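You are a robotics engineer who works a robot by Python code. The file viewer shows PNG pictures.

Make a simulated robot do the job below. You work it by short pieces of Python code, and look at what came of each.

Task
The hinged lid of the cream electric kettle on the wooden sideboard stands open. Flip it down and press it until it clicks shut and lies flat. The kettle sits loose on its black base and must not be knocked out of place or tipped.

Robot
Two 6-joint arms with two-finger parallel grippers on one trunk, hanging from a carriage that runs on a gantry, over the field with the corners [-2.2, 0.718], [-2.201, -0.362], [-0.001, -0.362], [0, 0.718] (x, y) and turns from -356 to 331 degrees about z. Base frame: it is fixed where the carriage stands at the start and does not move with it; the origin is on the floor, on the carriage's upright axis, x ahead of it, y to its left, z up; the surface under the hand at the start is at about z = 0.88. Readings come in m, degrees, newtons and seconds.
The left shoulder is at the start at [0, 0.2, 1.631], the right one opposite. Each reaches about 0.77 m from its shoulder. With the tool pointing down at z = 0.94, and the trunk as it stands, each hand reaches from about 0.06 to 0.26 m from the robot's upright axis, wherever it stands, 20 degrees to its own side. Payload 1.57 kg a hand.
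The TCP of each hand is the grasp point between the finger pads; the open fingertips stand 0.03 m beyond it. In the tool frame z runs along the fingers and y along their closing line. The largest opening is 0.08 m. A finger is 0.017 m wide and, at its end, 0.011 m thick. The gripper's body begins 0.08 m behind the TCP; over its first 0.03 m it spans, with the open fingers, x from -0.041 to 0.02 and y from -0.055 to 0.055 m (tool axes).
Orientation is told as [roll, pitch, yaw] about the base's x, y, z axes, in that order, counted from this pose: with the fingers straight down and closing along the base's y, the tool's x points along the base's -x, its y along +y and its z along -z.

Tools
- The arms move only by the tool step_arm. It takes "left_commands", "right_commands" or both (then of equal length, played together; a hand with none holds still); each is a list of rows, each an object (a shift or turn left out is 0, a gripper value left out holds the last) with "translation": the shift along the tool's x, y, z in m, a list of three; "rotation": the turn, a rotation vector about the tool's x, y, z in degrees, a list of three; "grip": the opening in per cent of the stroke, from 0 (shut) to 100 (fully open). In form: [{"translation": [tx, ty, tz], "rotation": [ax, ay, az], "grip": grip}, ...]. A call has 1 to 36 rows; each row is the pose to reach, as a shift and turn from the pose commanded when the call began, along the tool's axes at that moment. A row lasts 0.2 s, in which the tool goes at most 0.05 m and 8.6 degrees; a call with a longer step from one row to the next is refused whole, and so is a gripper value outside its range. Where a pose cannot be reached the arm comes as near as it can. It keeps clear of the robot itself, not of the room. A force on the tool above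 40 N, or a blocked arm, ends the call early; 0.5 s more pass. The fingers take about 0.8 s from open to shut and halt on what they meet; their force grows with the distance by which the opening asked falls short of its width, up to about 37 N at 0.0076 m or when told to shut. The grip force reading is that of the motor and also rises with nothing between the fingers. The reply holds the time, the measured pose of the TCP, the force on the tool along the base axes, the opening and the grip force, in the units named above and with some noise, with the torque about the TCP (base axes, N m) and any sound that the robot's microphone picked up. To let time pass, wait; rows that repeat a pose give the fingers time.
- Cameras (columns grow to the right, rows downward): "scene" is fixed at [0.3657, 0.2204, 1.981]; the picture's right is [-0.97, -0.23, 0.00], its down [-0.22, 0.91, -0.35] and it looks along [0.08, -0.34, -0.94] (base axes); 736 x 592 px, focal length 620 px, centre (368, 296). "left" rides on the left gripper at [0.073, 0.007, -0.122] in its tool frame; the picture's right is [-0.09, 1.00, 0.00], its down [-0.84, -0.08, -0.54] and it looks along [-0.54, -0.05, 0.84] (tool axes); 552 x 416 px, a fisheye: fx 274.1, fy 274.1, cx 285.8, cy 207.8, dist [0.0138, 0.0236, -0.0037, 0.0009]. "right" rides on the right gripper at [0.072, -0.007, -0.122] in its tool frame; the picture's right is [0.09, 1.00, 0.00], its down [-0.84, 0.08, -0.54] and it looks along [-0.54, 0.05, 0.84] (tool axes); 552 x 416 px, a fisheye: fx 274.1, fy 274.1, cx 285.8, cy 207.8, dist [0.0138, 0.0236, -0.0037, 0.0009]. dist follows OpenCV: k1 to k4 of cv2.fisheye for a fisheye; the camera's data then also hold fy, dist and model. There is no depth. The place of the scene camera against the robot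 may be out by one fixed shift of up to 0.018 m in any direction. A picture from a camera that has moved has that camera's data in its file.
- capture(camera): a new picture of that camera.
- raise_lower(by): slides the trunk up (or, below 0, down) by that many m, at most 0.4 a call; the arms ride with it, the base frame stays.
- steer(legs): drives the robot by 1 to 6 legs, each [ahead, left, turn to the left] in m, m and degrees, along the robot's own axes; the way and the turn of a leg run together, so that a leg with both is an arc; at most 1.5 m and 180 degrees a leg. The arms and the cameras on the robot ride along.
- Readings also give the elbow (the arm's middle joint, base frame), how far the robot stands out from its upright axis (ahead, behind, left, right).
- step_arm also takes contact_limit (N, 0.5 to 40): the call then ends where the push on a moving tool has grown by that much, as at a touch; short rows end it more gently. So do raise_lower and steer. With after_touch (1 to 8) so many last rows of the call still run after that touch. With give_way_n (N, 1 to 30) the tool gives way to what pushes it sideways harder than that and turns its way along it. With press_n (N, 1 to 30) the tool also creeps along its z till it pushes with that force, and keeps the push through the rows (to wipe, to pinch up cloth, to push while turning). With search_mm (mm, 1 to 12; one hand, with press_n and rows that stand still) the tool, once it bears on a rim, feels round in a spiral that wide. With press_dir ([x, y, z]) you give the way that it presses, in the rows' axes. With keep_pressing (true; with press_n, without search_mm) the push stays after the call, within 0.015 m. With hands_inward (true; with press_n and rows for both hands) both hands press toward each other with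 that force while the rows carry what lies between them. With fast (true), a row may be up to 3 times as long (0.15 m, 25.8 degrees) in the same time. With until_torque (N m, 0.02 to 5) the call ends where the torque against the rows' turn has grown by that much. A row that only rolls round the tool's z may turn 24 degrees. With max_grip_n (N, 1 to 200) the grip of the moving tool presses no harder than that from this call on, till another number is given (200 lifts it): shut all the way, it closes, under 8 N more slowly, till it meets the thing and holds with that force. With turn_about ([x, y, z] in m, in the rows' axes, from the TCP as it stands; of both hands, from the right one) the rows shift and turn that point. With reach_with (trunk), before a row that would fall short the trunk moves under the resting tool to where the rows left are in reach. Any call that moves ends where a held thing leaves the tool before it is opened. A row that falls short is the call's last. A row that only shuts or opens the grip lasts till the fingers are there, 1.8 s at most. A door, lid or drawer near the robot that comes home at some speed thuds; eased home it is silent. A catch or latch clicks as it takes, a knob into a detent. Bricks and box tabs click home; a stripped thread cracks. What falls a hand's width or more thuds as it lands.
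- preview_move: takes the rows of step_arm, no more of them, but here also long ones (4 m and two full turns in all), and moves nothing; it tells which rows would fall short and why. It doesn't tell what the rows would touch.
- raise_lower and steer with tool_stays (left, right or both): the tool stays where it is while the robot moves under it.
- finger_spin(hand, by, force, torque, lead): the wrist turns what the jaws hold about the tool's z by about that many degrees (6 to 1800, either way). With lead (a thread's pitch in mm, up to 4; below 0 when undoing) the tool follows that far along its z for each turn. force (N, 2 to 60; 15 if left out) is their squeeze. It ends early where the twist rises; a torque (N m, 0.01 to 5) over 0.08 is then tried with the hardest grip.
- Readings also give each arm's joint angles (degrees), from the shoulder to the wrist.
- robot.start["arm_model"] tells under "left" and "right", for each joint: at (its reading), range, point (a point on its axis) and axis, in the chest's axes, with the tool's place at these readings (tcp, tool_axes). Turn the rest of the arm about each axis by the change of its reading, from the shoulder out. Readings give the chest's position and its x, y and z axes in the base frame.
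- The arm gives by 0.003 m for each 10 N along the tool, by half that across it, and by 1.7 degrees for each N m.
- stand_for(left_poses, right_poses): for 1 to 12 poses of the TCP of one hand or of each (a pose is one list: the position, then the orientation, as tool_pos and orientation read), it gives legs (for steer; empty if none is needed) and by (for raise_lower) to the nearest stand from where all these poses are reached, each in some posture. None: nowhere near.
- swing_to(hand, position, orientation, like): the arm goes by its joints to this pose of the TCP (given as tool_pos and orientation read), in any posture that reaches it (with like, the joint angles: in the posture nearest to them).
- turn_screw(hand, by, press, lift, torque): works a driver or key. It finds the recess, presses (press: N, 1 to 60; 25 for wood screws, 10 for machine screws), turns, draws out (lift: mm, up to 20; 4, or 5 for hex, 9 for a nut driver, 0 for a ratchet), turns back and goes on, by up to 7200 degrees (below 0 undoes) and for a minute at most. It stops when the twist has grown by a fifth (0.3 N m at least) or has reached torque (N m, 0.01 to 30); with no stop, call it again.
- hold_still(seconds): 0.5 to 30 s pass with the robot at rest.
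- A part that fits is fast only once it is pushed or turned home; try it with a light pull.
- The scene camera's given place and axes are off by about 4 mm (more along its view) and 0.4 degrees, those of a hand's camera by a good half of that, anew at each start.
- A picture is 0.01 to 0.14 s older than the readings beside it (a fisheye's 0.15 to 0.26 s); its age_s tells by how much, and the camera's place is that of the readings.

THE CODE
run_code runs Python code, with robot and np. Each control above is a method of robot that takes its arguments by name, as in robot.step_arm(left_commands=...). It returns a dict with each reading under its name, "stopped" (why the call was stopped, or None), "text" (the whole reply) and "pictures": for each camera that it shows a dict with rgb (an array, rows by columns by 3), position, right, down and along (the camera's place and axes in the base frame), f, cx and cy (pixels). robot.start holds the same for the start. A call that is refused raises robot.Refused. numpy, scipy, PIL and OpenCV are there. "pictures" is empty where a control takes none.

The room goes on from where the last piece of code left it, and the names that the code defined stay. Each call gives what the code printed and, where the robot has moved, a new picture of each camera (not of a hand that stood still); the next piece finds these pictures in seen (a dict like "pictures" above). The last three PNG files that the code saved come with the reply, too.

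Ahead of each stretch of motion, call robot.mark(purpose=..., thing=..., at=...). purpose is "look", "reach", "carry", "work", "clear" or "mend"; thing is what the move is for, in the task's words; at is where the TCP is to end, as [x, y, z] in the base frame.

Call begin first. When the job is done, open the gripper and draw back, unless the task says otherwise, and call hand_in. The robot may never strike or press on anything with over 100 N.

Request:
begin()

```text
The code runs in /workdir/runs/start0.
t: 0.0
left_tool_pos: [0.2289, 0.2009, 0.9987]
left_orientation: [0.0, -28.6, 0.0]
left_ft_force: [0.0, -0.1, -1.2]
left_wrist_torque: [-0.01, 0.03, 0.02]
left_opening: 0.0799
left_grip_force: 0.0
left_joint angles: [0.0, -19.9, 0.0, 82.4, 0.0, -33.9, 0.0]
left_elbow: [-0.0711, 0.1999, 1.3344]
right_tool_pos: [0.3388, -0.3033, 0.9999]
right_orientation: [0.1, 0.1, 0.0]
right_ft_force: [0.0, 0.6, 0.6]
right_wrist_torque: [-0.01, 0.02, 0.0]
right_opening: 0.08
right_grip_force: 0.0
right_joint angles: [17.2, 30.4, 0.0, 24.6, 0.0, -55.0, -17.2]
right_elbow: [0.1722, -0.253, 1.3862]
trunk travel left (down, up): [-0.631, 0.005]
robot x, y, heading: [0.0014, 0.0011, -0.0]
stands out: [0.386, 0.132, 0.263, 0.36]
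chest position: [-0.0008, -0.0002, 1.6301]
chest axes: [[1.0, 0.0, 0.0], [0.0, 1.0, 0.0], [0.0, 0.0, 1.0]]
at 0 s; pictures: scene, right, left
```

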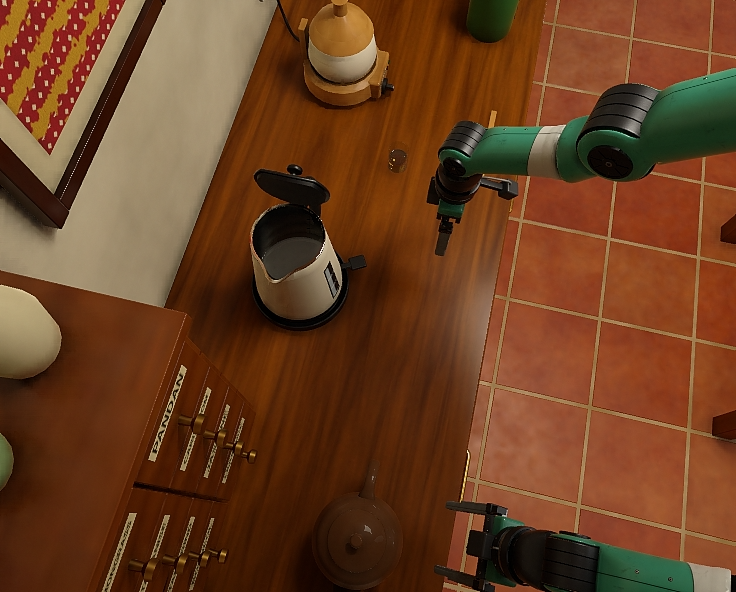

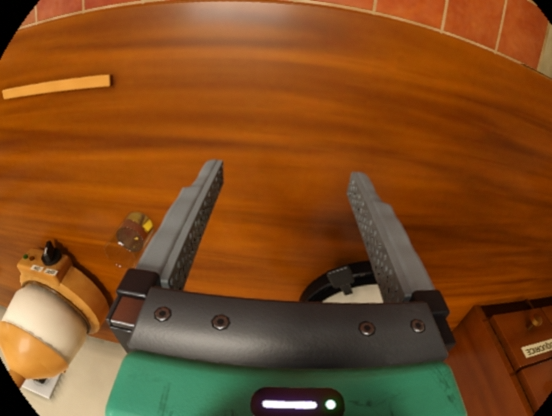

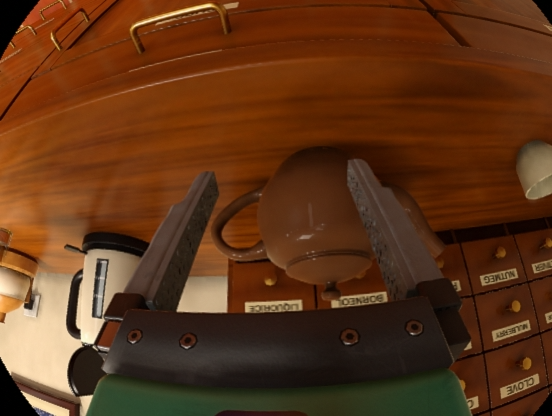

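```python
from PIL import Image
import json
st=robot.start
print(st.keys())
for k,v in st.items():
    if k not in('pictures',): print(k,v)
P=st['pictures']
for c,p in P.items():
    print(c,{k:v for k,v in p.items() if k!='rgb'})
im=Image.fromarray(P['scene']['rgb']); im.crop((220,140,400,350)).resize((1080,1260),Image.BICUBIC).save('a.png')
im=Image.fromarray(P['left']['rgb']); im.crop((0,200,200,416)).resize((1000,1080),Image.BICUBIC).rotate(180).save('b.png')
```

```text
dict_keys(['stopped', 'text', 't', 'left_tool_pos', 'left_orientation', 'left_ft_force', 'left_wrist_torque', 'left_opening', 'left_grip_force', 'left_joint angles', 'left_elbow', 'right_tool_pos', 'right_orientation', 'right_ft_force', 'right_wrist_torque', 'right_opening', 'right_grip_force', 'right_joint angles', 'right_elbow', 'trunk travel left (down, up)', 'robot x, y, heading', 'stands out', 'chest position', 'chest axes', 'pictures', 'arm_model'])
stopped None
text t: 0.0
left_tool_pos: [0.2289, 0.2009, 0.9987]
left_orientation: [0.0, -28.6, 0.0]
left_ft_force: [0.0, -0.1, -1.2]
left_wrist_torque: [-0.01, 0.03, 0.02]
left_opening: 0.0799
left_grip_force: 0.0
left_joint angles: [0.0, -19.9, 0.0, 82.4, 0.0, -33.9, 0.0]
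left_elbow: [-0.0711, 0.1999, 1.3344]
right_tool_pos: [0.3388, -0.3033, 0.9999]
right_orientation: [0.1, 0.1, 0.0]
right_ft_force: [0.0, 0.6, 0.6]
right_wrist_torque: [-0.01, 0.02, 0.0]
right_opening: 0.08
right_grip_force: 0.0
right_joint angles: [17.2, 30.4, 0.0, 24.6, 0.0, -55.0, -17.2]
right_elbow: [0.1722, -0.253, 1.3862]
trunk travel left (down, up): [-0.631, 0.005]
robot x, y, heading: [0.0014, 0.0011, -0.0]
stands out: [0.386, 0.132, 0.263, 0.36]
chest position: [-0.0008, -0.0002, 1.6301]
chest axes: [[1.0, 0.0, 0.0], [0.0, 1.0, 0.0], [0.0, 0.0, 1.0]]
t 0.0
left_tool_pos [0.2289, 0.2009, 0.9987]
left_orientation [0.0, -28.6, 0.0]
left_ft_force [0.0, -0.1, -1.2]
left_wrist_torque [-0.01, 0.03, 0.02]
left_opening 0.0799
left_grip_force 0.0
left_joint angles [0.0, -19.9, 0.0, 82.4, 0.0, -33.9, 0.0]
left_elbow [-0.0711, 0.1999, 1.3344]
right_tool_pos [0.3388, -0.3033, 0.9999]
right_orientation [0.1, 0.1, 0.0]
right_ft_force [0.0, 0.6, 0.6]
right_wrist_torque [-0.01, 0.02, 0.0]
right_opening 0.08
right_grip_force 0.0
right_joint angles [17.2, 30.4, 0.0, 24.6, 0.0, -55.0, -17.2]
right_elbow [0.1722, -0.253, 1.3862]
trunk travel left (down, up) [-0.631, 0.005]
robot x, y, heading [0.0014, 0.0011, -0.0]
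stands out [0.386, 0.132, 0.263, 0.36]
chest position [-0.0008, -0.0002, 1.6301]
chest axes [[1.0, 0.0, 0.0], [0.0, 1.0, 0.0], [0.0, 0.0, 1.0]]
arm_model {'left': {'at': [0.0, -19.92, 0.0, 82.43, 0.0, -33.86, -0.01], 'range': [[-107.0, 107.0], [-66.0, 124.0], [0.0, 0.0], [2.0, 147.0], [-164.0, 164.0], [-55.0, 115.0], [-172.0, 172.0]], 'point': [[0.0, 0.1996, 0.0952], [0.0, 0.1996, 0.0], [-0.031, 0.1996, -0.0854], [-0.0718, 0.1996, -0.2961], [-0.0205, 0.1996, -0.3605], [0.1213, 0.1996, -0.4343], [0.1549, 0.1996, -0.4958]], 'axis': [[0.0, 0.0, 1.0], [0.0, -1.0, 0.0], [0.0, 0.0, 0.0], [0.0, -1.0, 0.0], [-0.8871, 0.0, 0.4616], [0.0, -1.0, 0.0], [-0.4794, 0.0, 0.8776]], 'slides': [False, False, False, False, False, False, False], 'tcp': [0.2292, 0.1996, -0.6318], 'tool_axes': [[-0.8776, 0.0001, -0.4794], [0.0001, 1.0, 0.0], [0.4794, 0.0, -0.8776]]}, 'right': {'at': [17.22, 30.44, 0.0, 24.57, 0.0, -55.0, -17.23], 'range': [[-107.0, 107.0], [-66.0, 124.0], [0.0, 0.0], [2.0, 147.0], [-164.0, 164.0], [-55.0, 115.0], [-172.0, 172.0]], 'point': [[0.0, -0.1996, 0.0952], [0.0, -0.1996, 0.0], [0.044, -0.2132, -0.0783], [0.1741, -0.2535, -0.2442], [0.2146, -0.2661, -0.3147], [0.3397, -0.3049, -0.4064], [0.3398, -0.3049, -0.4764]], 'axis': [[0.0, 0.0, -1.0], [-0.2961, -0.9552, 0.0], [0.0, 0.0, 0.0], [-0.2961, -0.9552, 0.0], [0.7825, -0.2426, -0.5734], [-0.2961, -0.9552, 0.0], [0.0001, -0.0001, -1.0]], 'slides': [False, False, False, False, False, False, False], 'tcp': [0.3398, -0.3049, -0.6314], 'tool_axes': [[-1.0, -0.0001, -0.0001], [-0.0001, 1.0, -0.0001], [0.0001, -0.0001, -1.0]]}}
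scene {'position': array([0.3657, 0.2204, 1.981 ]), 'right': array([-0.9723, -0.2337,  0.    ]), 'down': array([-0.2187,  0.9103, -0.3516]), 'along': array([ 0.0821, -0.3418, -0.9362]), 'f': 619.7, 'cx': 368.0, 'cy': 296.0, 'age_s': 0.103}
right {'position': array([ 0.2665, -0.3102,  1.1219]), 'right': array([-9.140e-02,  9.958e-01, -6.000e-04]), 'down': array([0.837 , 0.0771, 0.5417]), 'along': array([ 0.5395,  0.0491, -0.8405]), 'f': 274.1, 'cx': 285.8, 'cy': 207.8, 'fy': 274.1, 'dist': array([ 0.0138,  0.0236, -0.0037,  0.0009]), 'model': 'fisheye', 'age_s': 0.216}
left {'position': array([0.1076, 0.2056, 1.0712]), 'right': array([0.0782, 0.9959, 0.0445]), 'down': array([ 0.4759, -0.0766,  0.8761]), 'along': array([ 0.876 , -0.0474, -0.48  ]), 'f': 274.1, 'cx': 285.8, 'cy': 207.8, 'fy': 274.1, 'dist': array([ 0.0138,  0.0236, -0.0037,  0.0009]), 'model': 'fisheye', 'age_s': 0.177}
at 0 s; pictures: a.png, b.png
```

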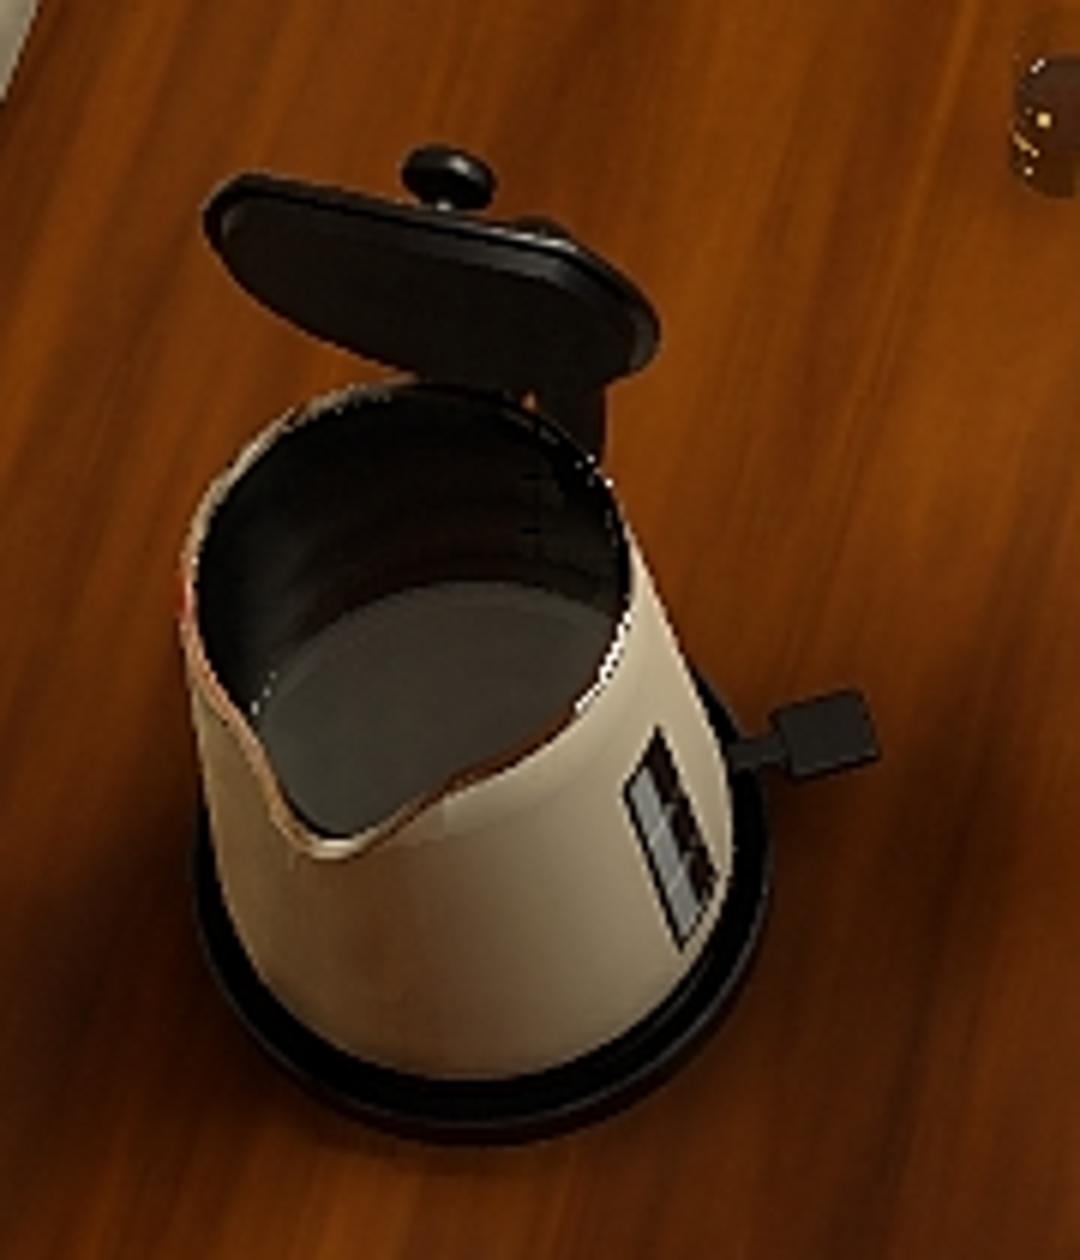

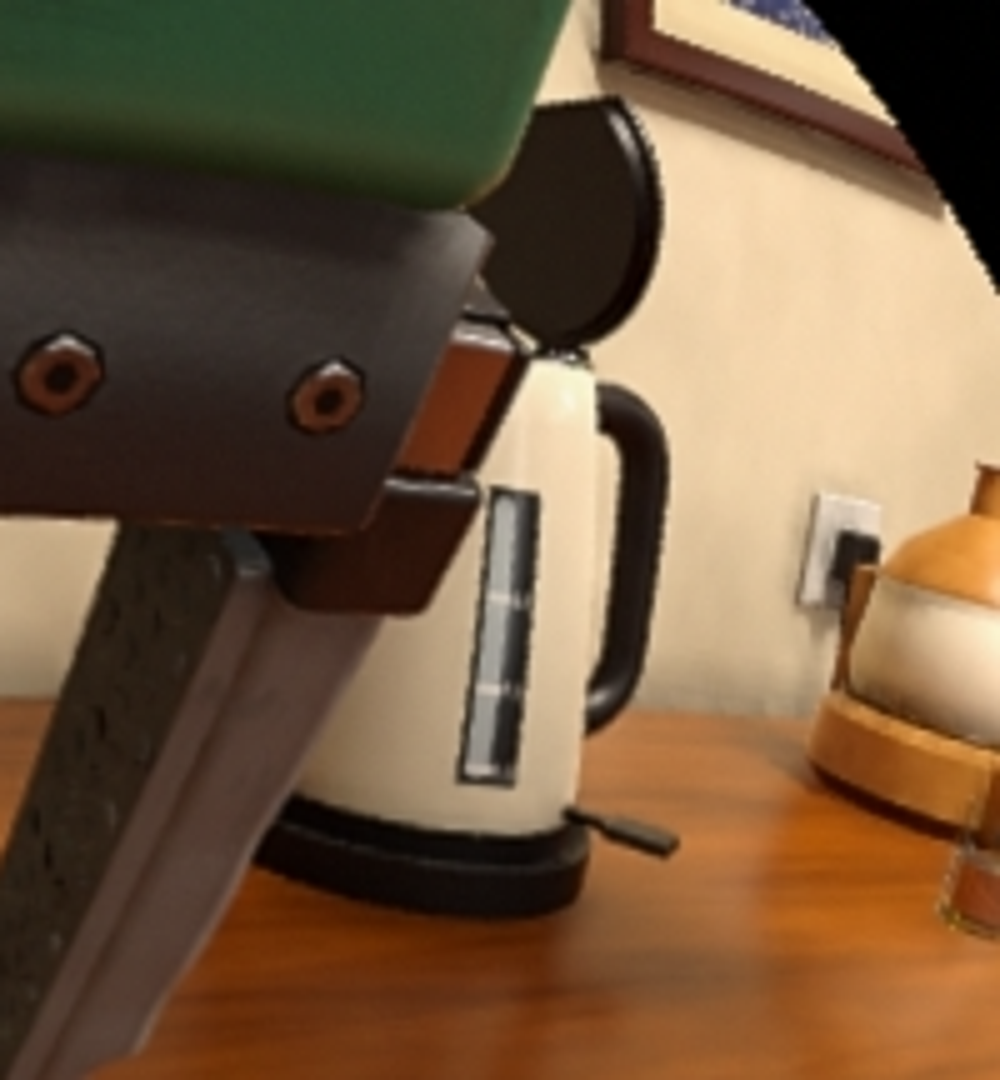

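```python
import cv2
from scipy.optimize import least_squares
from scipy.spatial.transform import Rotation as Rot
def ray(p,u,v):
    if p.get('model')=='fisheye':
        K=np.array([[p['f'],0,p['cx']],[0,p['fy'],p['cy']],[0,0,1]])
        x=(u-p['cx'])/p['f'];y=(v-p['cy'])/p['fy'];rd=np.hypot(x,y);k=p['dist'];th=rd
        for _ in range(30):
            f=th*(1+k[0]*th**2+k[1]*th**4+k[2]*th**6+k[3]*th**8)-rd
            df=1+3*k[0]*th**2+5*k[1]*th**4+7*k[2]*th**6+9*k[3]*th**8
            th-=f/df
        d=np.array([np.sin(th)*x/max(rd,1e-9),np.sin(th)*y/max(rd,1e-9),np.cos(th)])
    else:
        d=np.array([(u-p['cx'])/p['f'],(v-p['cy'])/p['f'],1.])
    w=d[0]*np.array(p['right'])+d[1]*np.array(p['down'])+d[2]*np.array(p['along'])
    return np.array(p['position']),w/np.linalg.norm(w)
def proj(p,X):
    X=np.atleast_2d(X)-np.array(p['position'])
    x=X@np.array(p['right']);y=X@np.array(p['down']);z=X@np.array(p['along'])
    if p.get('model')=='fisheye':
        r=np.hypot(x,y);th=np.arctan2(r,z);k=p['dist']
        td=th*(1+k[0]*th**2+k[1]*th**4+k[2]*th**6+k[3]*th**8)
        return np.c_[p['cx']+p['f']*td*x/r,p['cy']+p['fy']*td*y/r]
    return np.c_[p['cx']+p['f']*x/z,p['cy']+p['f']*y/z]
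def atz(p,u,v,z):
    o,d=ray(p,u,v);return o+d*(z-o[2])/d[2]
def tri(obs):
    A=np.zeros((3,3));b=np.zeros(3);R=[]
    for p,u,v in obs:
        o,d=ray(p,u,v);M=np.eye(3)-np.outer(d,d);A+=M;b+=M@o;R.append((o,M))
    X=np.linalg.solve(A,b);return X,[np.linalg.norm(M@(X-o)) for o,M in R]
S=P['scene'];L=P['left'];Rr=P['right']
sa=lambda x,y:(220+(x+.5)/6-.5,140+(y+.5)/6-.5)
lb=lambda x,y:(200-(x+.5)/5-.5,416-(y+.5)/5-.5)
print('lever',tri([(S,*sa(825,735)),(L,*lb(640,835)),(Rr,341,277)]))
print('hinge',tri([(S,*sa(480,385)),(L,*lb(562,355))]))
print('glass',tri([(S,398,160),(Rr,133,236)]))
for c in ['scene','left','right']:
    r=robot.capture(camera=c); print(r.keys())
im=Image.fromarray(Rr['rgb']); im.resize((1104,832),Image.BICUBIC).save('b.png')
a=S['rgb'].astype(float)/255
Image.fromarray((a**0.5*255).astype(np.uint8)).crop((235,150,345,300)).resize((990,1350),Image.BICUBIC).save('a.png')
```

```text
lever (array([ 0.48843389, -0.23063975,  0.91621402]), [np.float64(0.006471707060186655), np.float64(0.005472898990116113), np.float64(0.004068432798387623)])
hinge (array([ 0.58498291, -0.23769651,  1.09339575]), [np.float64(0.0057977753743899295), np.float64(0.005797775374389853)])
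glass (array([ 0.47091554, -0.47748834,  0.89299545]), [np.float64(0.0019970754831298188), np.float64(0.0019970754831299207)])
dict_keys(['stopped', 'text', 'taken', 'pictures'])
dict_keys(['stopped', 'text', 'taken', 'pictures'])
dict_keys(['stopped', 'text', 'taken', 'pictures'])
at 0 s; pictures: b.png, a.png
```

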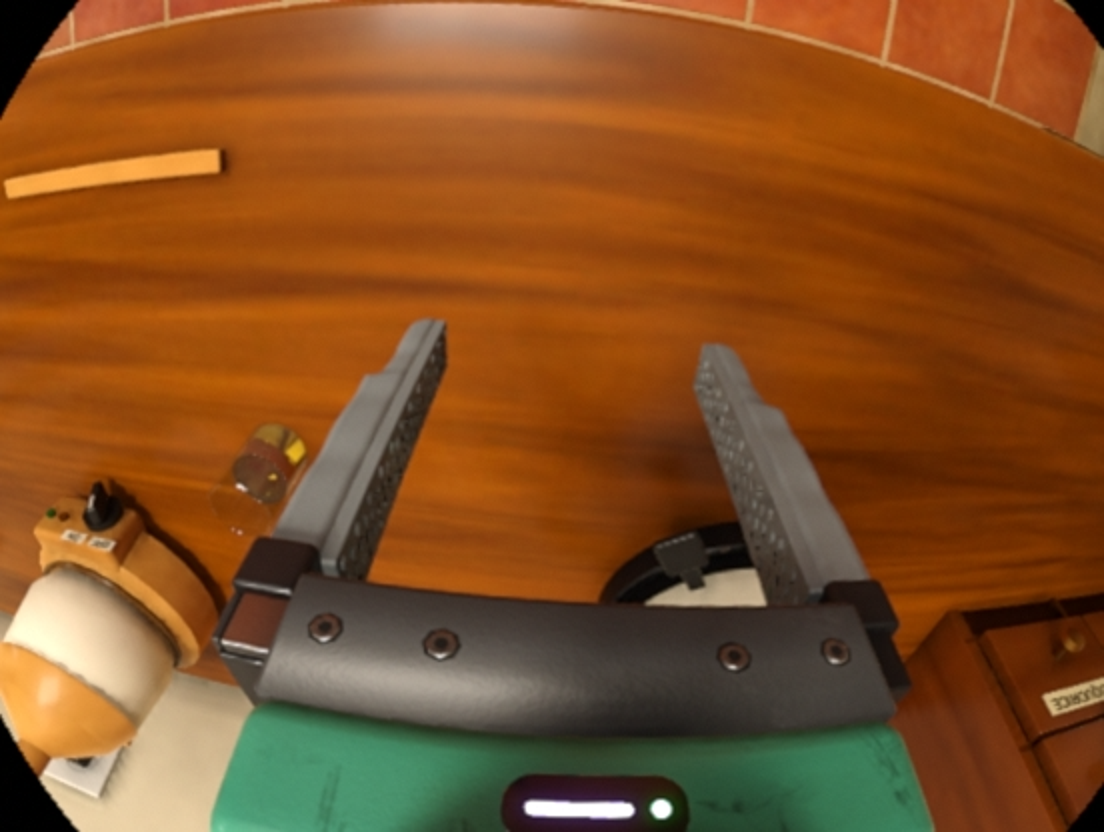

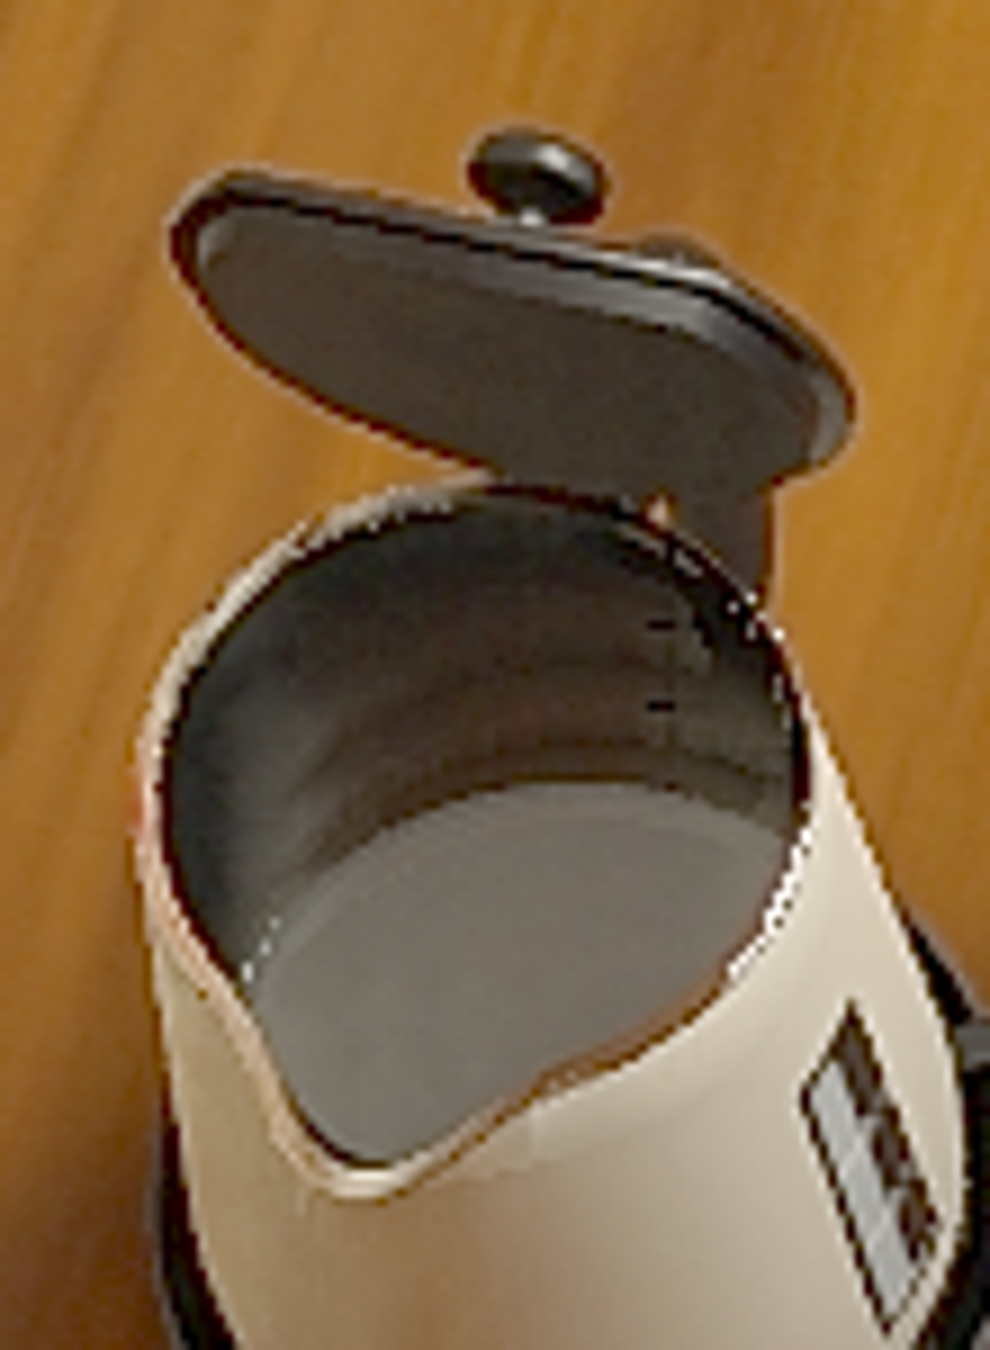

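```python
R0=np.diag([-1.,1,-1])
def Rof(o): return Rot.from_euler('xyz',o,degrees=True).as_matrix()@R0
def oof(R): return Rot.from_matrix(R@R0.T).as_euler('xyz',degrees=True)
from PIL import ImageDraw
def over(p,box,s,sets,name,g=0.6):
    a=(p['rgb'].astype(float)/255)**g*255
    im=Image.fromarray(a.astype(np.uint8)).crop(box).resize(((box[2]-box[0])*s,(box[3]-box[1])*s),Image.BICUBIC)
    d=ImageDraw.Draw(im)
    for X,c in sets:
        for u,v in proj(p,X):
            x=(u-box[0]+.5)*s;y=(v-box[1]+.5)*s
            d.ellipse((x-2,y-2,x+2,y+2),fill=c)
    im.save(name)
def tips(pos,o,op=.08):
    R=Rof(o);return np.array([np.array(pos)+R@np.array([x,sy*y,0.03]) for sy in(-1,1) for y in (op/2,op/2+.011) for x in(-.0085,.0085)])
over(S,(420,485,520,592),9,[(tips(st['left_tool_pos'],st['left_orientation']),'cyan')],'a.png')
over(S,(410,170,490,270),9,[(tips(st['right_tool_pos'],st['right_orientation']),'cyan')],'b.png')
over(L,(50,220,160,410),7,[],'c.png')
```

```text
at 0 s; pictures: a.png, b.png, c.png
```

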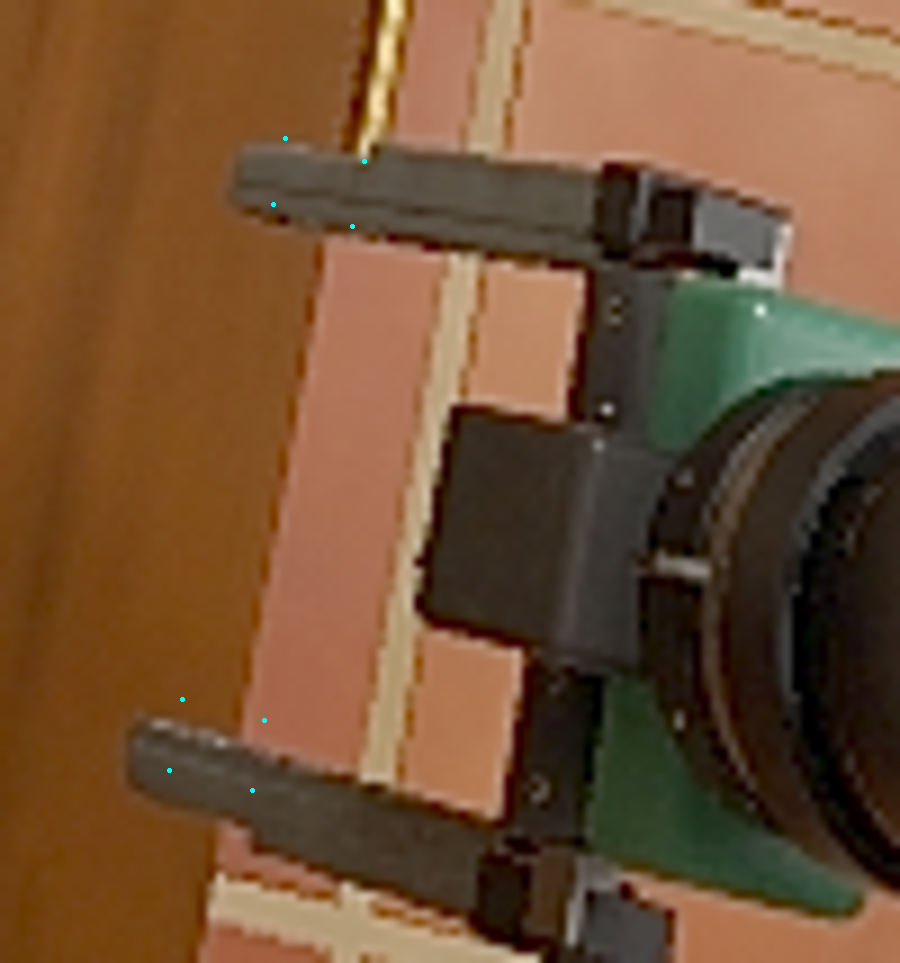

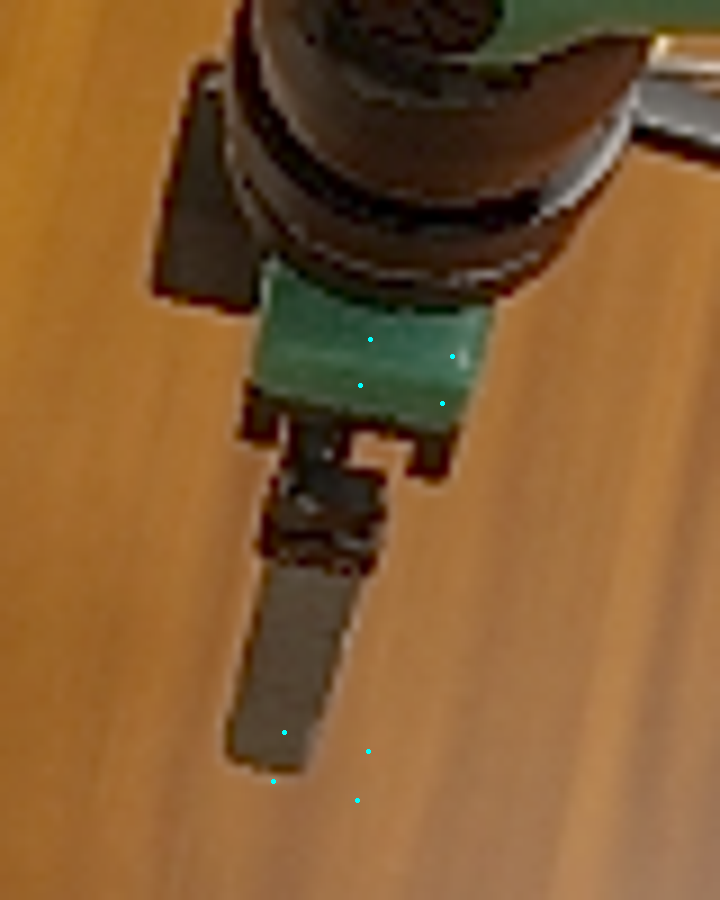

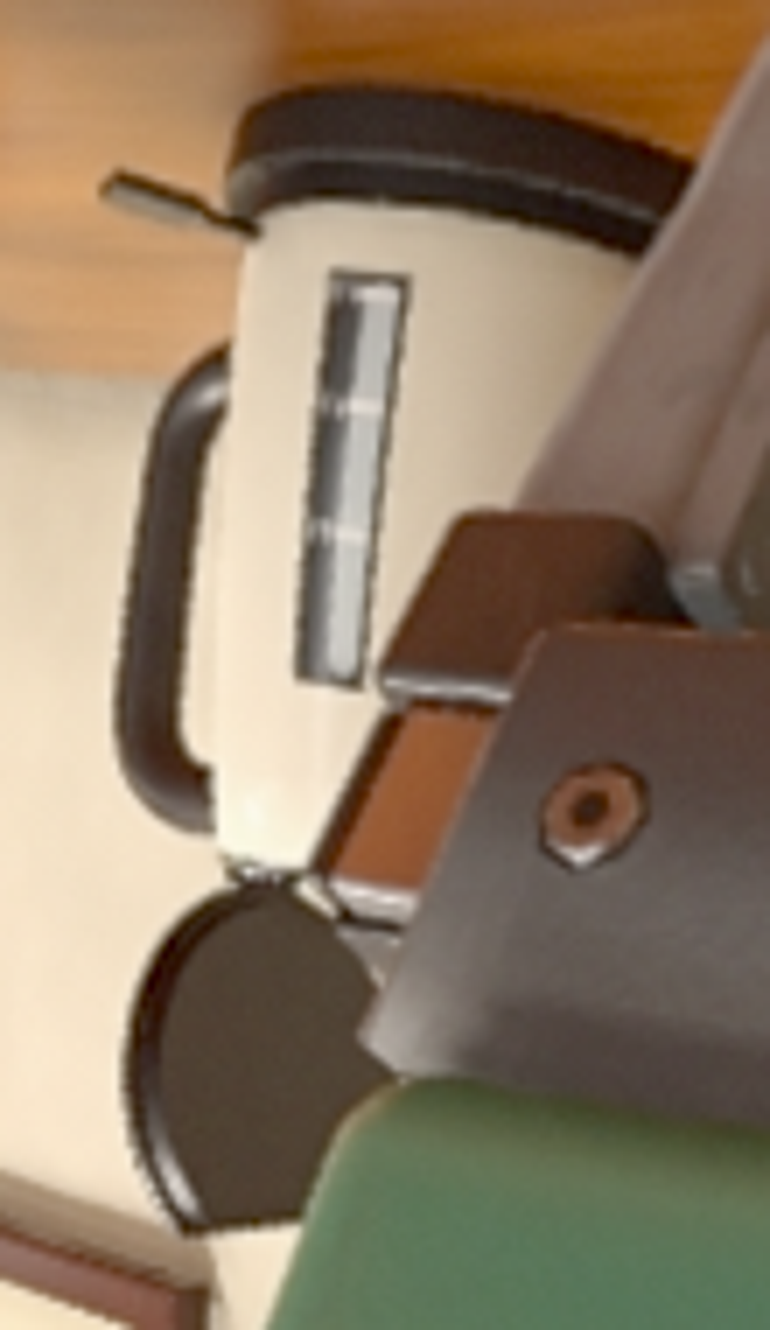

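```python
cp=lambda box,s:(lambda x,y:(box[0]+x/s-.5,box[1]+y/s-.5))
A_=cp((420,485),9);B_=cp((410,170),9);C_=cp((50,220),7);D_=cp((235,150),9)
tl=tips(st['left_tool_pos'],st['left_orientation']);tr=tips(st['right_tool_pos'],st['right_orientation'])
Xs=[(tl[0]+tl[2])/2,(tl[4]+tl[6])/2,(tr[6]+tr[7])/2]
Us=[A_(234,175),A_(130,750),B_(264,770)]
pairs=[(sa(825,735),C_(155,200)),(D_(850,1000),C_(297,682)),(D_(800,1100),C_(362,688)),(sa(718,882),C_(332,270)),(sa(682,950),C_(410,275))]
def f(s):
    S2=dict(S);S2['position']=S['position']+s
    r=list((proj(S2,np.array(Xs))-np.array(Us)).ravel())
    for a,b in pairs: r.append(tri([(S2,*a),(L,*b)])[1][0]*2*300)
    return r
o=least_squares(f,np.zeros(3)+1e-3);print(o.x,np.round(o.fun,2))
shift=o.x
def fixS(p):
    q=dict(p);q['position']=np.array(p['position'])+shift;return q
S2=fixS(S)
for a,b in pairs: print(tri([(S2,*a),(L,*b)]))
print('lever',tri([(S2,*sa(825,735)),(L,*lb(640,835)),(Rr,341,277)]))
print('hinge',tri([(S2,*D_(575,490)),(L,*C_(262,878))]))
print('lid corner',tri([(S2,*D_(725,285)),(L,*C_(185,1232))]))
rim=[D_(*p) for p in [(140,800),(155,700),(210,605),(300,535),(400,485),(700,545),(780,640),(815,760),(800,880),(745,980),(160,910)]]
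for z in (1.08,1.09,1.10):
    X=np.array([atz(S2,*p,z) for p in rim])
    o=least_squares(lambda c:np.hypot(X[:,0]-c[0],X[:,1]-c[1])-c[2],[.6,-.2,.05]);print(z,o.x,np.round(o.fun,4),'spout',atz(S2,*D_(355,1195),z))
```

```text
[-0.00998243 -0.00441268 -0.01163569] [-1.    0.62 -1.31  0.23  0.48  0.66  0.75  1.08  1.37  1.13  0.94]
(array([ 0.48234263, -0.22922428,  0.9181188 ]), [np.float64(0.0012551172919959943), np.float64(0.001255117291996108)])
(array([ 0.51266543, -0.16990062,  1.04022073]), [np.float64(0.0017991229841749401), np.float64(0.0017991229841748477)])
(array([ 0.51631434, -0.14949256,  1.03933063]), [np.float64(0.0022839007958876147), np.float64(0.0022839007958875817)])
(array([ 0.50000919, -0.1697714 ,  0.93201512]), [np.float64(0.0018866309906279439), np.float64(0.0018866309906279174)])
(array([ 0.50531469, -0.14614673,  0.93153526]), [np.float64(0.0015697225129066865), np.float64(0.001569722512906609)])
lever (array([ 0.48212043, -0.22939586,  0.91845624]), [np.float64(0.0015978051371035435), np.float64(0.0014360883974136945), np.float64(0.0004309515531509673)])
hinge (array([ 0.57530283, -0.23243993,  1.0946723 ]), [np.float64(0.0029635540508875023), np.float64(0.0029635540508876667)])
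lid corner (array([ 0.53812007, -0.22102879,  1.19451221]), [np.float64(0.0008597142499391204), np.float64(0.0008597142499391437)])
1.08 [ 0.58163499 -0.17742392  0.06034559] [-0.0007  0.      0.0004 -0.0004  0.0013 -0.     -0.0008 -0.0008  0.0001
  0.0013 -0.0003] spout [ 0.58036814 -0.09676732  1.08      ]
1.09 [ 0.57909478 -0.17300041  0.05966707] [-0.0007  0.      0.0004 -0.0004  0.0013 -0.     -0.0008 -0.0008  0.0001
  0.0012 -0.0003] spout [ 0.57784218 -0.09325071  1.09      ]
1.1 [ 0.57655456 -0.1685769   0.05898854] [-0.0007  0.      0.0004 -0.0004  0.0013 -0.     -0.0008 -0.0008  0.0001
  0.0012 -0.0003] spout [ 0.57531621 -0.0897341   1.1       ]
at 0 s; pictures: none, as the robot has not moved
```

```python
# cream body's lower edge (scene) and base (left, right cameras)
low=[sa(*p) for p in [(230,930),(290,1015),(380,1065),(480,1080),(580,1055),(670,985),(725,890)]]
lowL=[C_(*p) for p in [(270,212),(330,200),(450,207),(550,228),(630,255)]]
for z in (0.905,0.91,0.915,0.92):
    X=np.array([atz(S2,*p,z) for p in low])
    o=least_squares(lambda c:np.hypot(X[:,0]-c[0],X[:,1]-c[1])-c[2],[.6,-.2,.05]);c=o.x
    XL=np.array([atz(L,*p,z) for p in lowL]+[atz(Rr,*p,z) for p in[(325,301),(360,286),(376,284)]])
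    print(z,c,np.round(o.fun,4),np.round(np.hypot(XL[:,0]-c[0],XL[:,1]-c[1])-c[2],4))
# lid: far corner at the same height as the near one
print('corners',atz(S2,*D_(725,285),1.1945),atz(S2,*D_(232,180),1.1945))
for z in(1.14,1.15,1.16,1.17):print('knob',atz(S2,*D_(537,175),z))
for z in(1.14,1.15,1.16):print('sides',atz(S2,*D_(168,240),z),atz(S2,*D_(858,410),z))
print('handle',tri([(S2,*D_(670,260)),(L,*C_(145,730))]))
# cabinet corner, wall
for z in(1.1,1.15,1.2,1.25):print('cab',atz(S2,188,315,z))
print('cab foot',atz(S2,256,403,.88),atz(S2,228,497,.88),'wall',atz(S2,165,305,.88),atz(S2,272,10,.88),'edge',atz(S2,480,380,.88),atz(S2,545,10,.88))
print('appl',atz(S2,346,75,.90))
```

```text
0.905 [ 0.58236521 -0.17610891  0.07987183] [ 0.0001 -0.     -0.0004  0.0004  0.0003 -0.0007  0.0003] [-0.003  -0.0114 -0.0175 -0.0192 -0.0192 -0.0087 -0.0058 -0.0045]
0.91 [ 0.5813005  -0.17426698  0.07949662] [ 0.0001 -0.     -0.0004  0.0004  0.0003 -0.0007  0.0003] [ 0.0002 -0.002  -0.0032 -0.0045 -0.0069 -0.0023  0.0003  0.0005]
0.915 [ 0.58023579 -0.17242505  0.07912141] [ 0.0001 -0.     -0.0004  0.0004  0.0003 -0.0007  0.0003] [0.0062 0.0091 0.0114 0.0102 0.0064 0.0041 0.0065 0.0058]
0.92 [ 0.57917108 -0.17058312  0.07874619] [ 0.0001 -0.     -0.0004  0.0004  0.0003 -0.0007  0.0003] [0.0147 0.0214 0.026  0.025  0.0202 0.0105 0.0127 0.0113]
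corners [ 0.53869952 -0.22036554  1.1945    ] [ 0.62083213 -0.22055153  1.1945    ]
knob [ 0.5887376  -0.26447533  1.14      ]
knob [ 0.58592798 -0.25868219  1.15      ]
knob [ 0.58311836 -0.25288905  1.16      ]
knob [ 0.58030874 -0.2470959   1.17      ]
sides [ 0.64665323 -0.23730334  1.14      ] [ 0.52330979 -0.2328763   1.14      ]
sides [ 0.6431453  -0.23183782  1.15      ] [ 0.52128905 -0.22746416  1.15      ]
sides [ 0.63963736 -0.2263723   1.16      ] [ 0.51926832 -0.22205201  1.16      ]
handle (array([ 0.58221655, -0.30113528,  1.05696673]), [np.float64(0.000667639697735102), np.float64(0.0006676396977351983)])
cab [ 0.68420279 -0.00985843  1.1       ]
cab [0.66531052 0.0031307  1.15      ]
cab [0.64641826 0.01611983 1.2       ]
cab [0.62752599 0.02910897 1.25      ]
cab foot [0.59619153 0.06039549 0.88      ] [0.59513841 0.22247301 0.88      ] wall [ 0.81565668 -0.07567823  0.88      ] [ 0.82536165 -0.80550492  0.88      ] edge [ 0.2192275  -0.07260991  0.88      ] [ 0.22245249 -0.95041891  0.88      ]
appl [ 0.6123871  -0.65201984  0.9       ]
at 0 s; pictures: none, as the robot has not moved
```

```python
cur=dict(p=np.array(st['right_tool_pos']),R=Rof(st['right_orientation']))
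def mkrows(poses,c=None):
    c=c or cur;rows=[]
    for p,R,g in poses:
        r={'translation':(c['R'].T@(p-c['p'])).tolist(),'rotation':Rot.from_matrix(c['R'].T@R).as_rotvec(degrees=True).tolist()}
        if g is not None:r['grip']=float(g)
        rows.append(r)
    return rows
def line(p0,Ra,p1,Rb,n,g=None):
    rv=Rot.from_matrix(Ra.T@Rb).as_rotvec();out=[]
    for i in range(1,n+1):
        t=i/n;s=t*t*(3-2*t)
        out.append((p0+(p1-p0)*s,Ra@Rot.from_rotvec(rv*s).as_matrix(),g))
    return out
Rw=Rof([0,-48,0])
tcp=lambda tip,R=Rw:np.array(tip)-0.03*R[:,2]
pre=tcp([0.552,-0.272,1.186])
app=line(cur['p'],cur['R'],pre,Rw,12,0)
arc=[(tcp([0.552,-0.246+0.095*np.cos(a),1.104+0.09*np.sin(a)]),Rw,0) for a in np.radians(np.linspace(85,-8,10))]
print(pre);print(robot.preview_move(right_commands=mkrows(app+arc))['text'])
```

```text
[ 0.52970566 -0.272       1.20607392]
right hand would fall short: row 1, 2, 3, 4, 5, 6, 7, 8, 9, 10, 11, 12, 13, 14, 15, 16, 17, 18, 19, 20 (row 1: joint 5 at its end (1 is at the shoulder); short by 0.003 m and 1.0 degrees; another posture of the arm reaches the last pose; with reach_with the robot looks for a place from which the rows are in reach)
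at 0 s; pictures: scene
```

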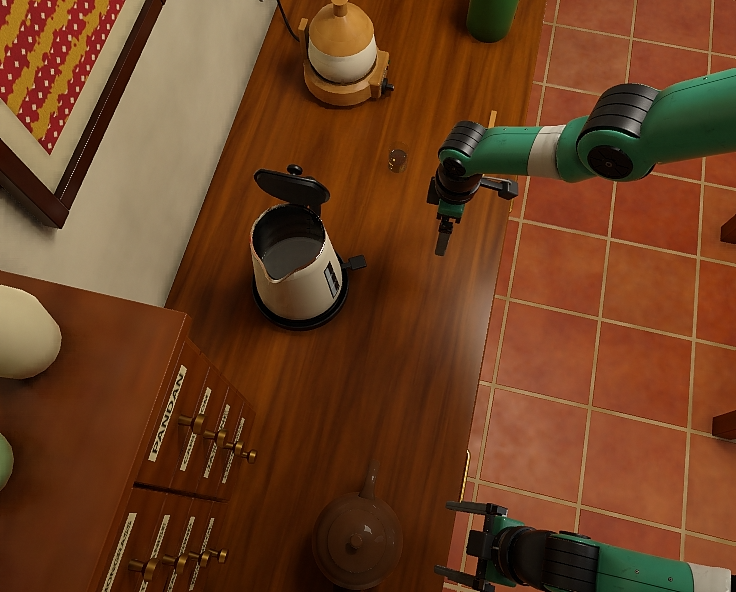

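```python
M=st['arm_model']['right'];chest=np.array(st['chest position'])
def fk(q):
    p=np.array(M['tcp']);R=np.array(M['tool_axes']).T
    for i in range(6,-1,-1):
        if i==2: continue
        Q=Rot.from_rotvec(np.array(M['axis'][i])*np.radians(q[i]-M['at'][i])).as_matrix();o=np.array(M['point'][i])
        p=o+Q@(p-o);R=Q@R
    return p+chest,R
def ik(p,R,q0=None):
    q0=np.array(q0 if q0 is not None else [10,25,0,60,0,-40,-10.])
    def f(q):
        a,B=fk(q);return np.r_[(a-p)*10,Rot.from_matrix(R.T@B).as_rotvec(),q[2]]
    o=least_squares(f,q0);return np.round(o.x,1),round(float(np.abs(o.fun).max()),4)
for p,R,g in app+arc: print(np.round(p,3),ik(p,R))
for t in (52,56,60):
    R=Rof([0,-t,0]);print(t,ik(tcp([0.552,-0.272,1.186],R),R))
```

```text
[ 0.343 -0.303  1.004] (array([ 16.9,  27.6,  -0. ,  32. ,   0.4, -58.7, -17.1]), 0.0)
[ 0.353 -0.301  1.015] (array([ 16.6,  24.3,  -0. ,  41.2,   1.2, -62.2, -17.2]), 0.0)
[ 0.369 -0.298  1.032] (array([ 16.2,  21.4,   0. ,  50.5,   2.4, -64.8, -17.1]), 0.0)
[ 0.388 -0.295  1.053] (array([ 15.7,  19.2,   0. ,  58.7,   3.7, -66. , -16.8]), 0.0)
[ 0.411 -0.292  1.077] (array([ 15.1,  17.8,  -0. ,  65.5,   5.1, -66. , -16.4]), 0.0)
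[ 0.434 -0.288  1.103] (array([ 14.4,  17.1,   0. ,  70.8,   6.5, -64.8, -15.9]), 0.0)
[ 0.458 -0.284  1.129] (array([ 13.6,  17. ,  -0. ,  74.6,   7.7, -62.6, -15.4]), 0.0)
[ 0.48  -0.28   1.153] (array([ 12.9,  17.4,  -0. ,  77. ,   8.7, -59.8, -15. ]), 0.0)
[ 0.5   -0.277  1.174] (array([ 12.3,  18. ,   0. ,  78.3,   9.5, -56.8, -14.6]), 0.0)
[ 0.516 -0.274  1.191] (array([ 11.7,  18.8,   0. ,  78.7,  10.1, -54.1, -14.4]), 0.0)
[ 0.526 -0.273  1.202] (array([ 11.4,  19.3,   0. ,  78.7,  10.6, -52.1, -14.3]), 0.0)
[ 0.53  -0.272  1.206] (array([ 11.2,  19.6,   0. ,  78.7,  10.7, -51.3, -14.3]), 0.0)
[ 0.53  -0.238  1.214] (array([  6. ,  18.6,  -0. ,  82.1,   5.6, -53. ,  -7.4]), 0.0)
[ 0.53  -0.221  1.211] (array([  3.3,  18.3,   0. ,  81.9,   3.1, -52.2,  -4.2]), 0.0)
[ 0.53  -0.205  1.205] (array([  0.8,  18.1,   0. ,  80.7,   0.8, -50.8,  -1. ]), 0.0)
[ 0.53  -0.19   1.197] (array([ -1.5,  18.1,  -0. ,  78.7,  -1.5, -48.8,   2. ]), 0.0)
[ 0.53  -0.177  1.186] (array([ -3.5,  18.4,   0. ,  75.8,  -3.6, -46.2,   4.9]), 0.0)
[ 0.53  -0.167  1.174] (array([ -5.2,  18.8,  -0. ,  72. ,  -5.7, -43.1,   7.6]), 0.0)
[ 0.53  -0.159  1.159] (array([ -6.5,  19.5,  -0. ,  67.4,  -7.6, -39.3,  10.2]), 0.0)
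[ 0.53  -0.153  1.144] (array([ -7.3,  20.5,   0. ,  62. ,  -9.4, -35.1,  12.6]), 0.0)
[ 0.53  -0.151  1.128] (array([ -7.6,  22. ,   0. ,  55.6, -11.3, -30.3,  14.9]), 0.0)
[ 0.53  -0.152  1.112] (array([ -7.5,  23.9,   0. ,  48. , -13.4, -24.8,  17.2]), 0.0)
52 (array([ 11.6,  17.3,   0. ,  78.9,  12.8, -45.5, -16.3]), 0.0)
56 (array([ 11.9,  15.3,   0. ,  78.4,  15.7, -39.3, -19. ]), 0.0)
60 (array([ 12.3,  13.7,   0. ,  77.1,  19.8, -32.9, -23. ]), 0.0)
at 0 s; pictures: none, as the robot has not moved
```

```python
Rw=Rof([0,-50,0])
tcp=lambda tip,R=None:np.array(tip)-0.03*(Rw if R is None else R)[:,2]
pre=tcp([0.550,-0.272,1.186])
qa=np.array(M['at']);qb=ik(pre,Rw)[0]
app=[];n=12
e0=cur['p']-fk(qa)[0];e1=pre-fk(qb)[0]
for i in range(1,n+1):
    t=i/n;s=t*t*(3-2*t);q=qa+(qb-qa)*s;q[5]+=3*np.sin(np.pi*s)
    p,R=fk(q);p=p+e0*(1-s)+e1*s
    if i==n:R=Rw
    app.append((p,R,0));print(np.round(p+0.03*R[:,2],3),np.round(oof(R),1))
arc=[(tcp([0.552,-0.246+0.095*np.cos(a),1.104+0.09*np.sin(a)]),Rw,0) for a in np.radians(np.linspace(85,-8,10))]
print(robot.preview_move(right_commands=mkrows(app+arc))['text'])
```

```text
[ 0.345 -0.304  0.972] [-0.2 -1.2 -0.1]
[ 0.363 -0.305  0.977] [-0.6 -4.3 -0.2]
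[ 0.39  -0.306  0.988] [-1.1 -9.1 -0.3]
[ 0.421 -0.306  1.005] [ -1.6 -15.   -0.4]
[ 0.452 -0.305  1.027] [ -2.  -21.4  -0.4]
[ 0.481 -0.302  1.054] [ -2.1 -27.8  -0.4]
[ 0.505 -0.297  1.084] [ -2.  -33.8  -0.3]
[ 0.524 -0.291  1.115] [ -1.6 -39.1  -0.2]
[ 0.536 -0.284  1.142] [ -1.  -43.5  -0.2]
[ 0.544 -0.278  1.165] [ -0.5 -46.9  -0.1]
[ 0.549 -0.274  1.18 ] [ -0.1 -49.2  -0.1]
[ 0.55  -0.272  1.186] [  0. -50.   0.]
every row is in reach
at 0 s; pictures: scene
```

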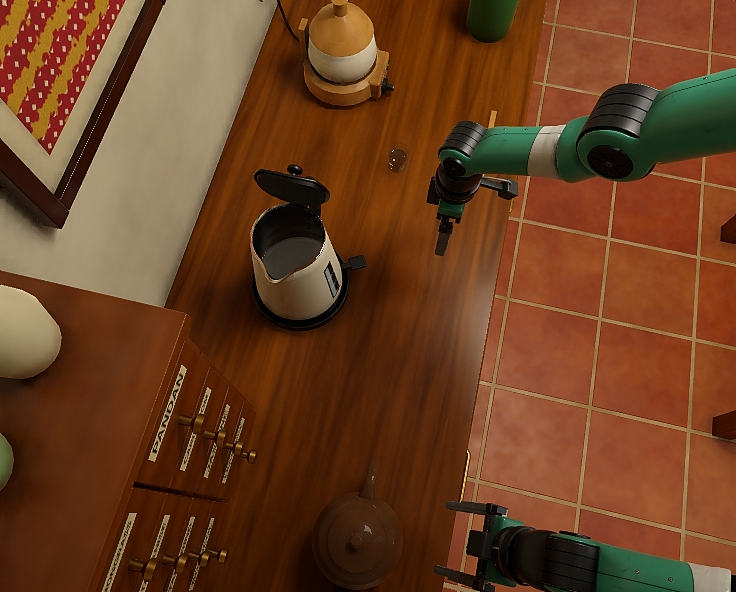

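```python
robot.mark(purpose="reach",thing="hinged lid of the cream electric kettle",at=pre.tolist())
r=robot.step_arm(right_commands=mkrows(app));print(r['text'])
cur=dict(p=pre.copy(),R=Rw.copy())
```

```text
t: 2.9
left_tool_pos: [0.2288, 0.2009, 0.9987]
left_orientation: [0.0, -28.6, 0.0]
left_ft_force: [-0.2, -0.6, -0.2]
left_wrist_torque: [0.02, 0.03, 0.01]
left_opening: 0.0799
left_grip_force: 0.1
left_joint angles: [0.0, -19.9, 0.0, 82.4, 0.0, -33.9, 0.0]
left_elbow: [-0.0711, 0.1999, 1.3344]
right_tool_pos: [0.528, -0.2732, 1.2056]
right_orientation: [0.1, -50.1, -0.2]
right_ft_force: [-0.3, -0.7, -0.2]
right_wrist_torque: [0.02, -0.02, -0.03]
right_opening: 0.0
right_grip_force: 25.6
right_joint angles: [11.6, 18.1, 0.0, 79.1, 11.8, -48.2, -15.3]
right_elbow: [0.1223, -0.2252, 1.3517]
right joints allow a turn about the tool's z of: [180.0, -150.0]
trunk travel left (down, up): [-0.631, 0.005]
robot x, y, heading: [0.0014, 0.0011, -0.0]
stands out: [0.557, 0.132, 0.263, 0.316]
chest position: [-0.0009, -0.0002, 1.6301]
chest axes: [[1.0, 0.0, -0.0001], [0.0, 1.0, 0.0], [0.0001, 0.0, 1.0]]
at 3 s; pictures: scene, right
```

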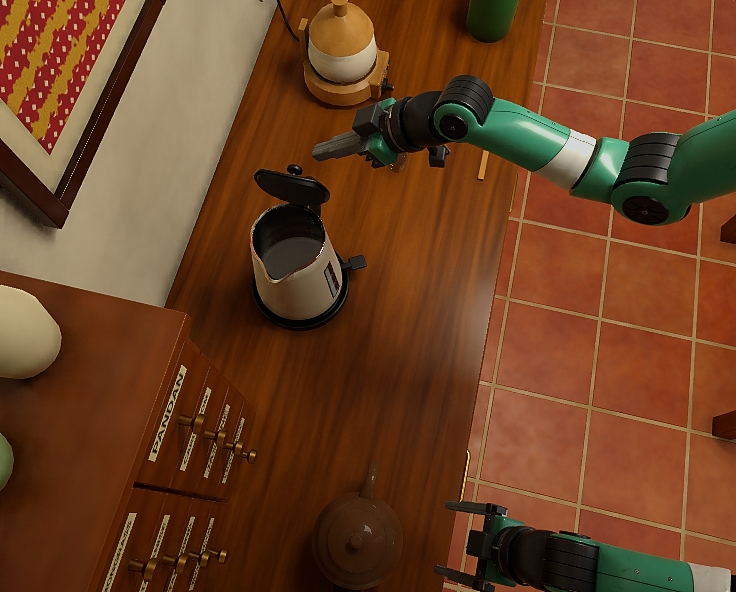

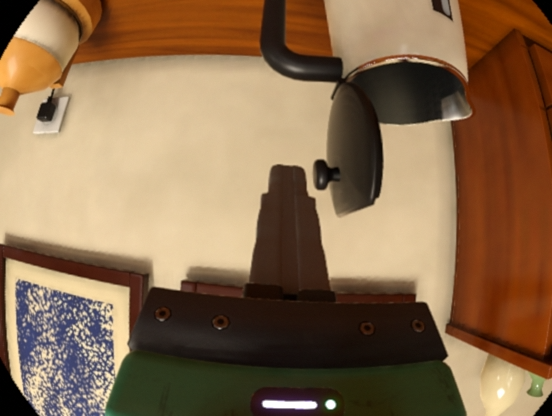

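```python
R1=seen['right'];S1=fixS(seen['scene'])
ang=np.linspace(0,2*np.pi,60)
rimX=np.c_[0.579+0.06*np.cos(ang),-0.173+0.06*np.sin(ang),np.full(60,1.09)]
pts=np.array([[0.58,-0.235,1.095],[0.5387,-0.2204,1.1945],[0.6208,-0.2205,1.1945]])
tp=tips(r['right_tool_pos'],r['right_orientation'],0)
over(R1,(255,30,485,230),5,[(rimX,'cyan'),(pts,'red'),(tp,'lime')],'a.png')
over(S1,(240,125,360,295),8,[(rimX,'cyan'),(pts,'red'),(tp,'lime')],'b.png')
```

```text
at 3 s; pictures: a.png, b.png
```

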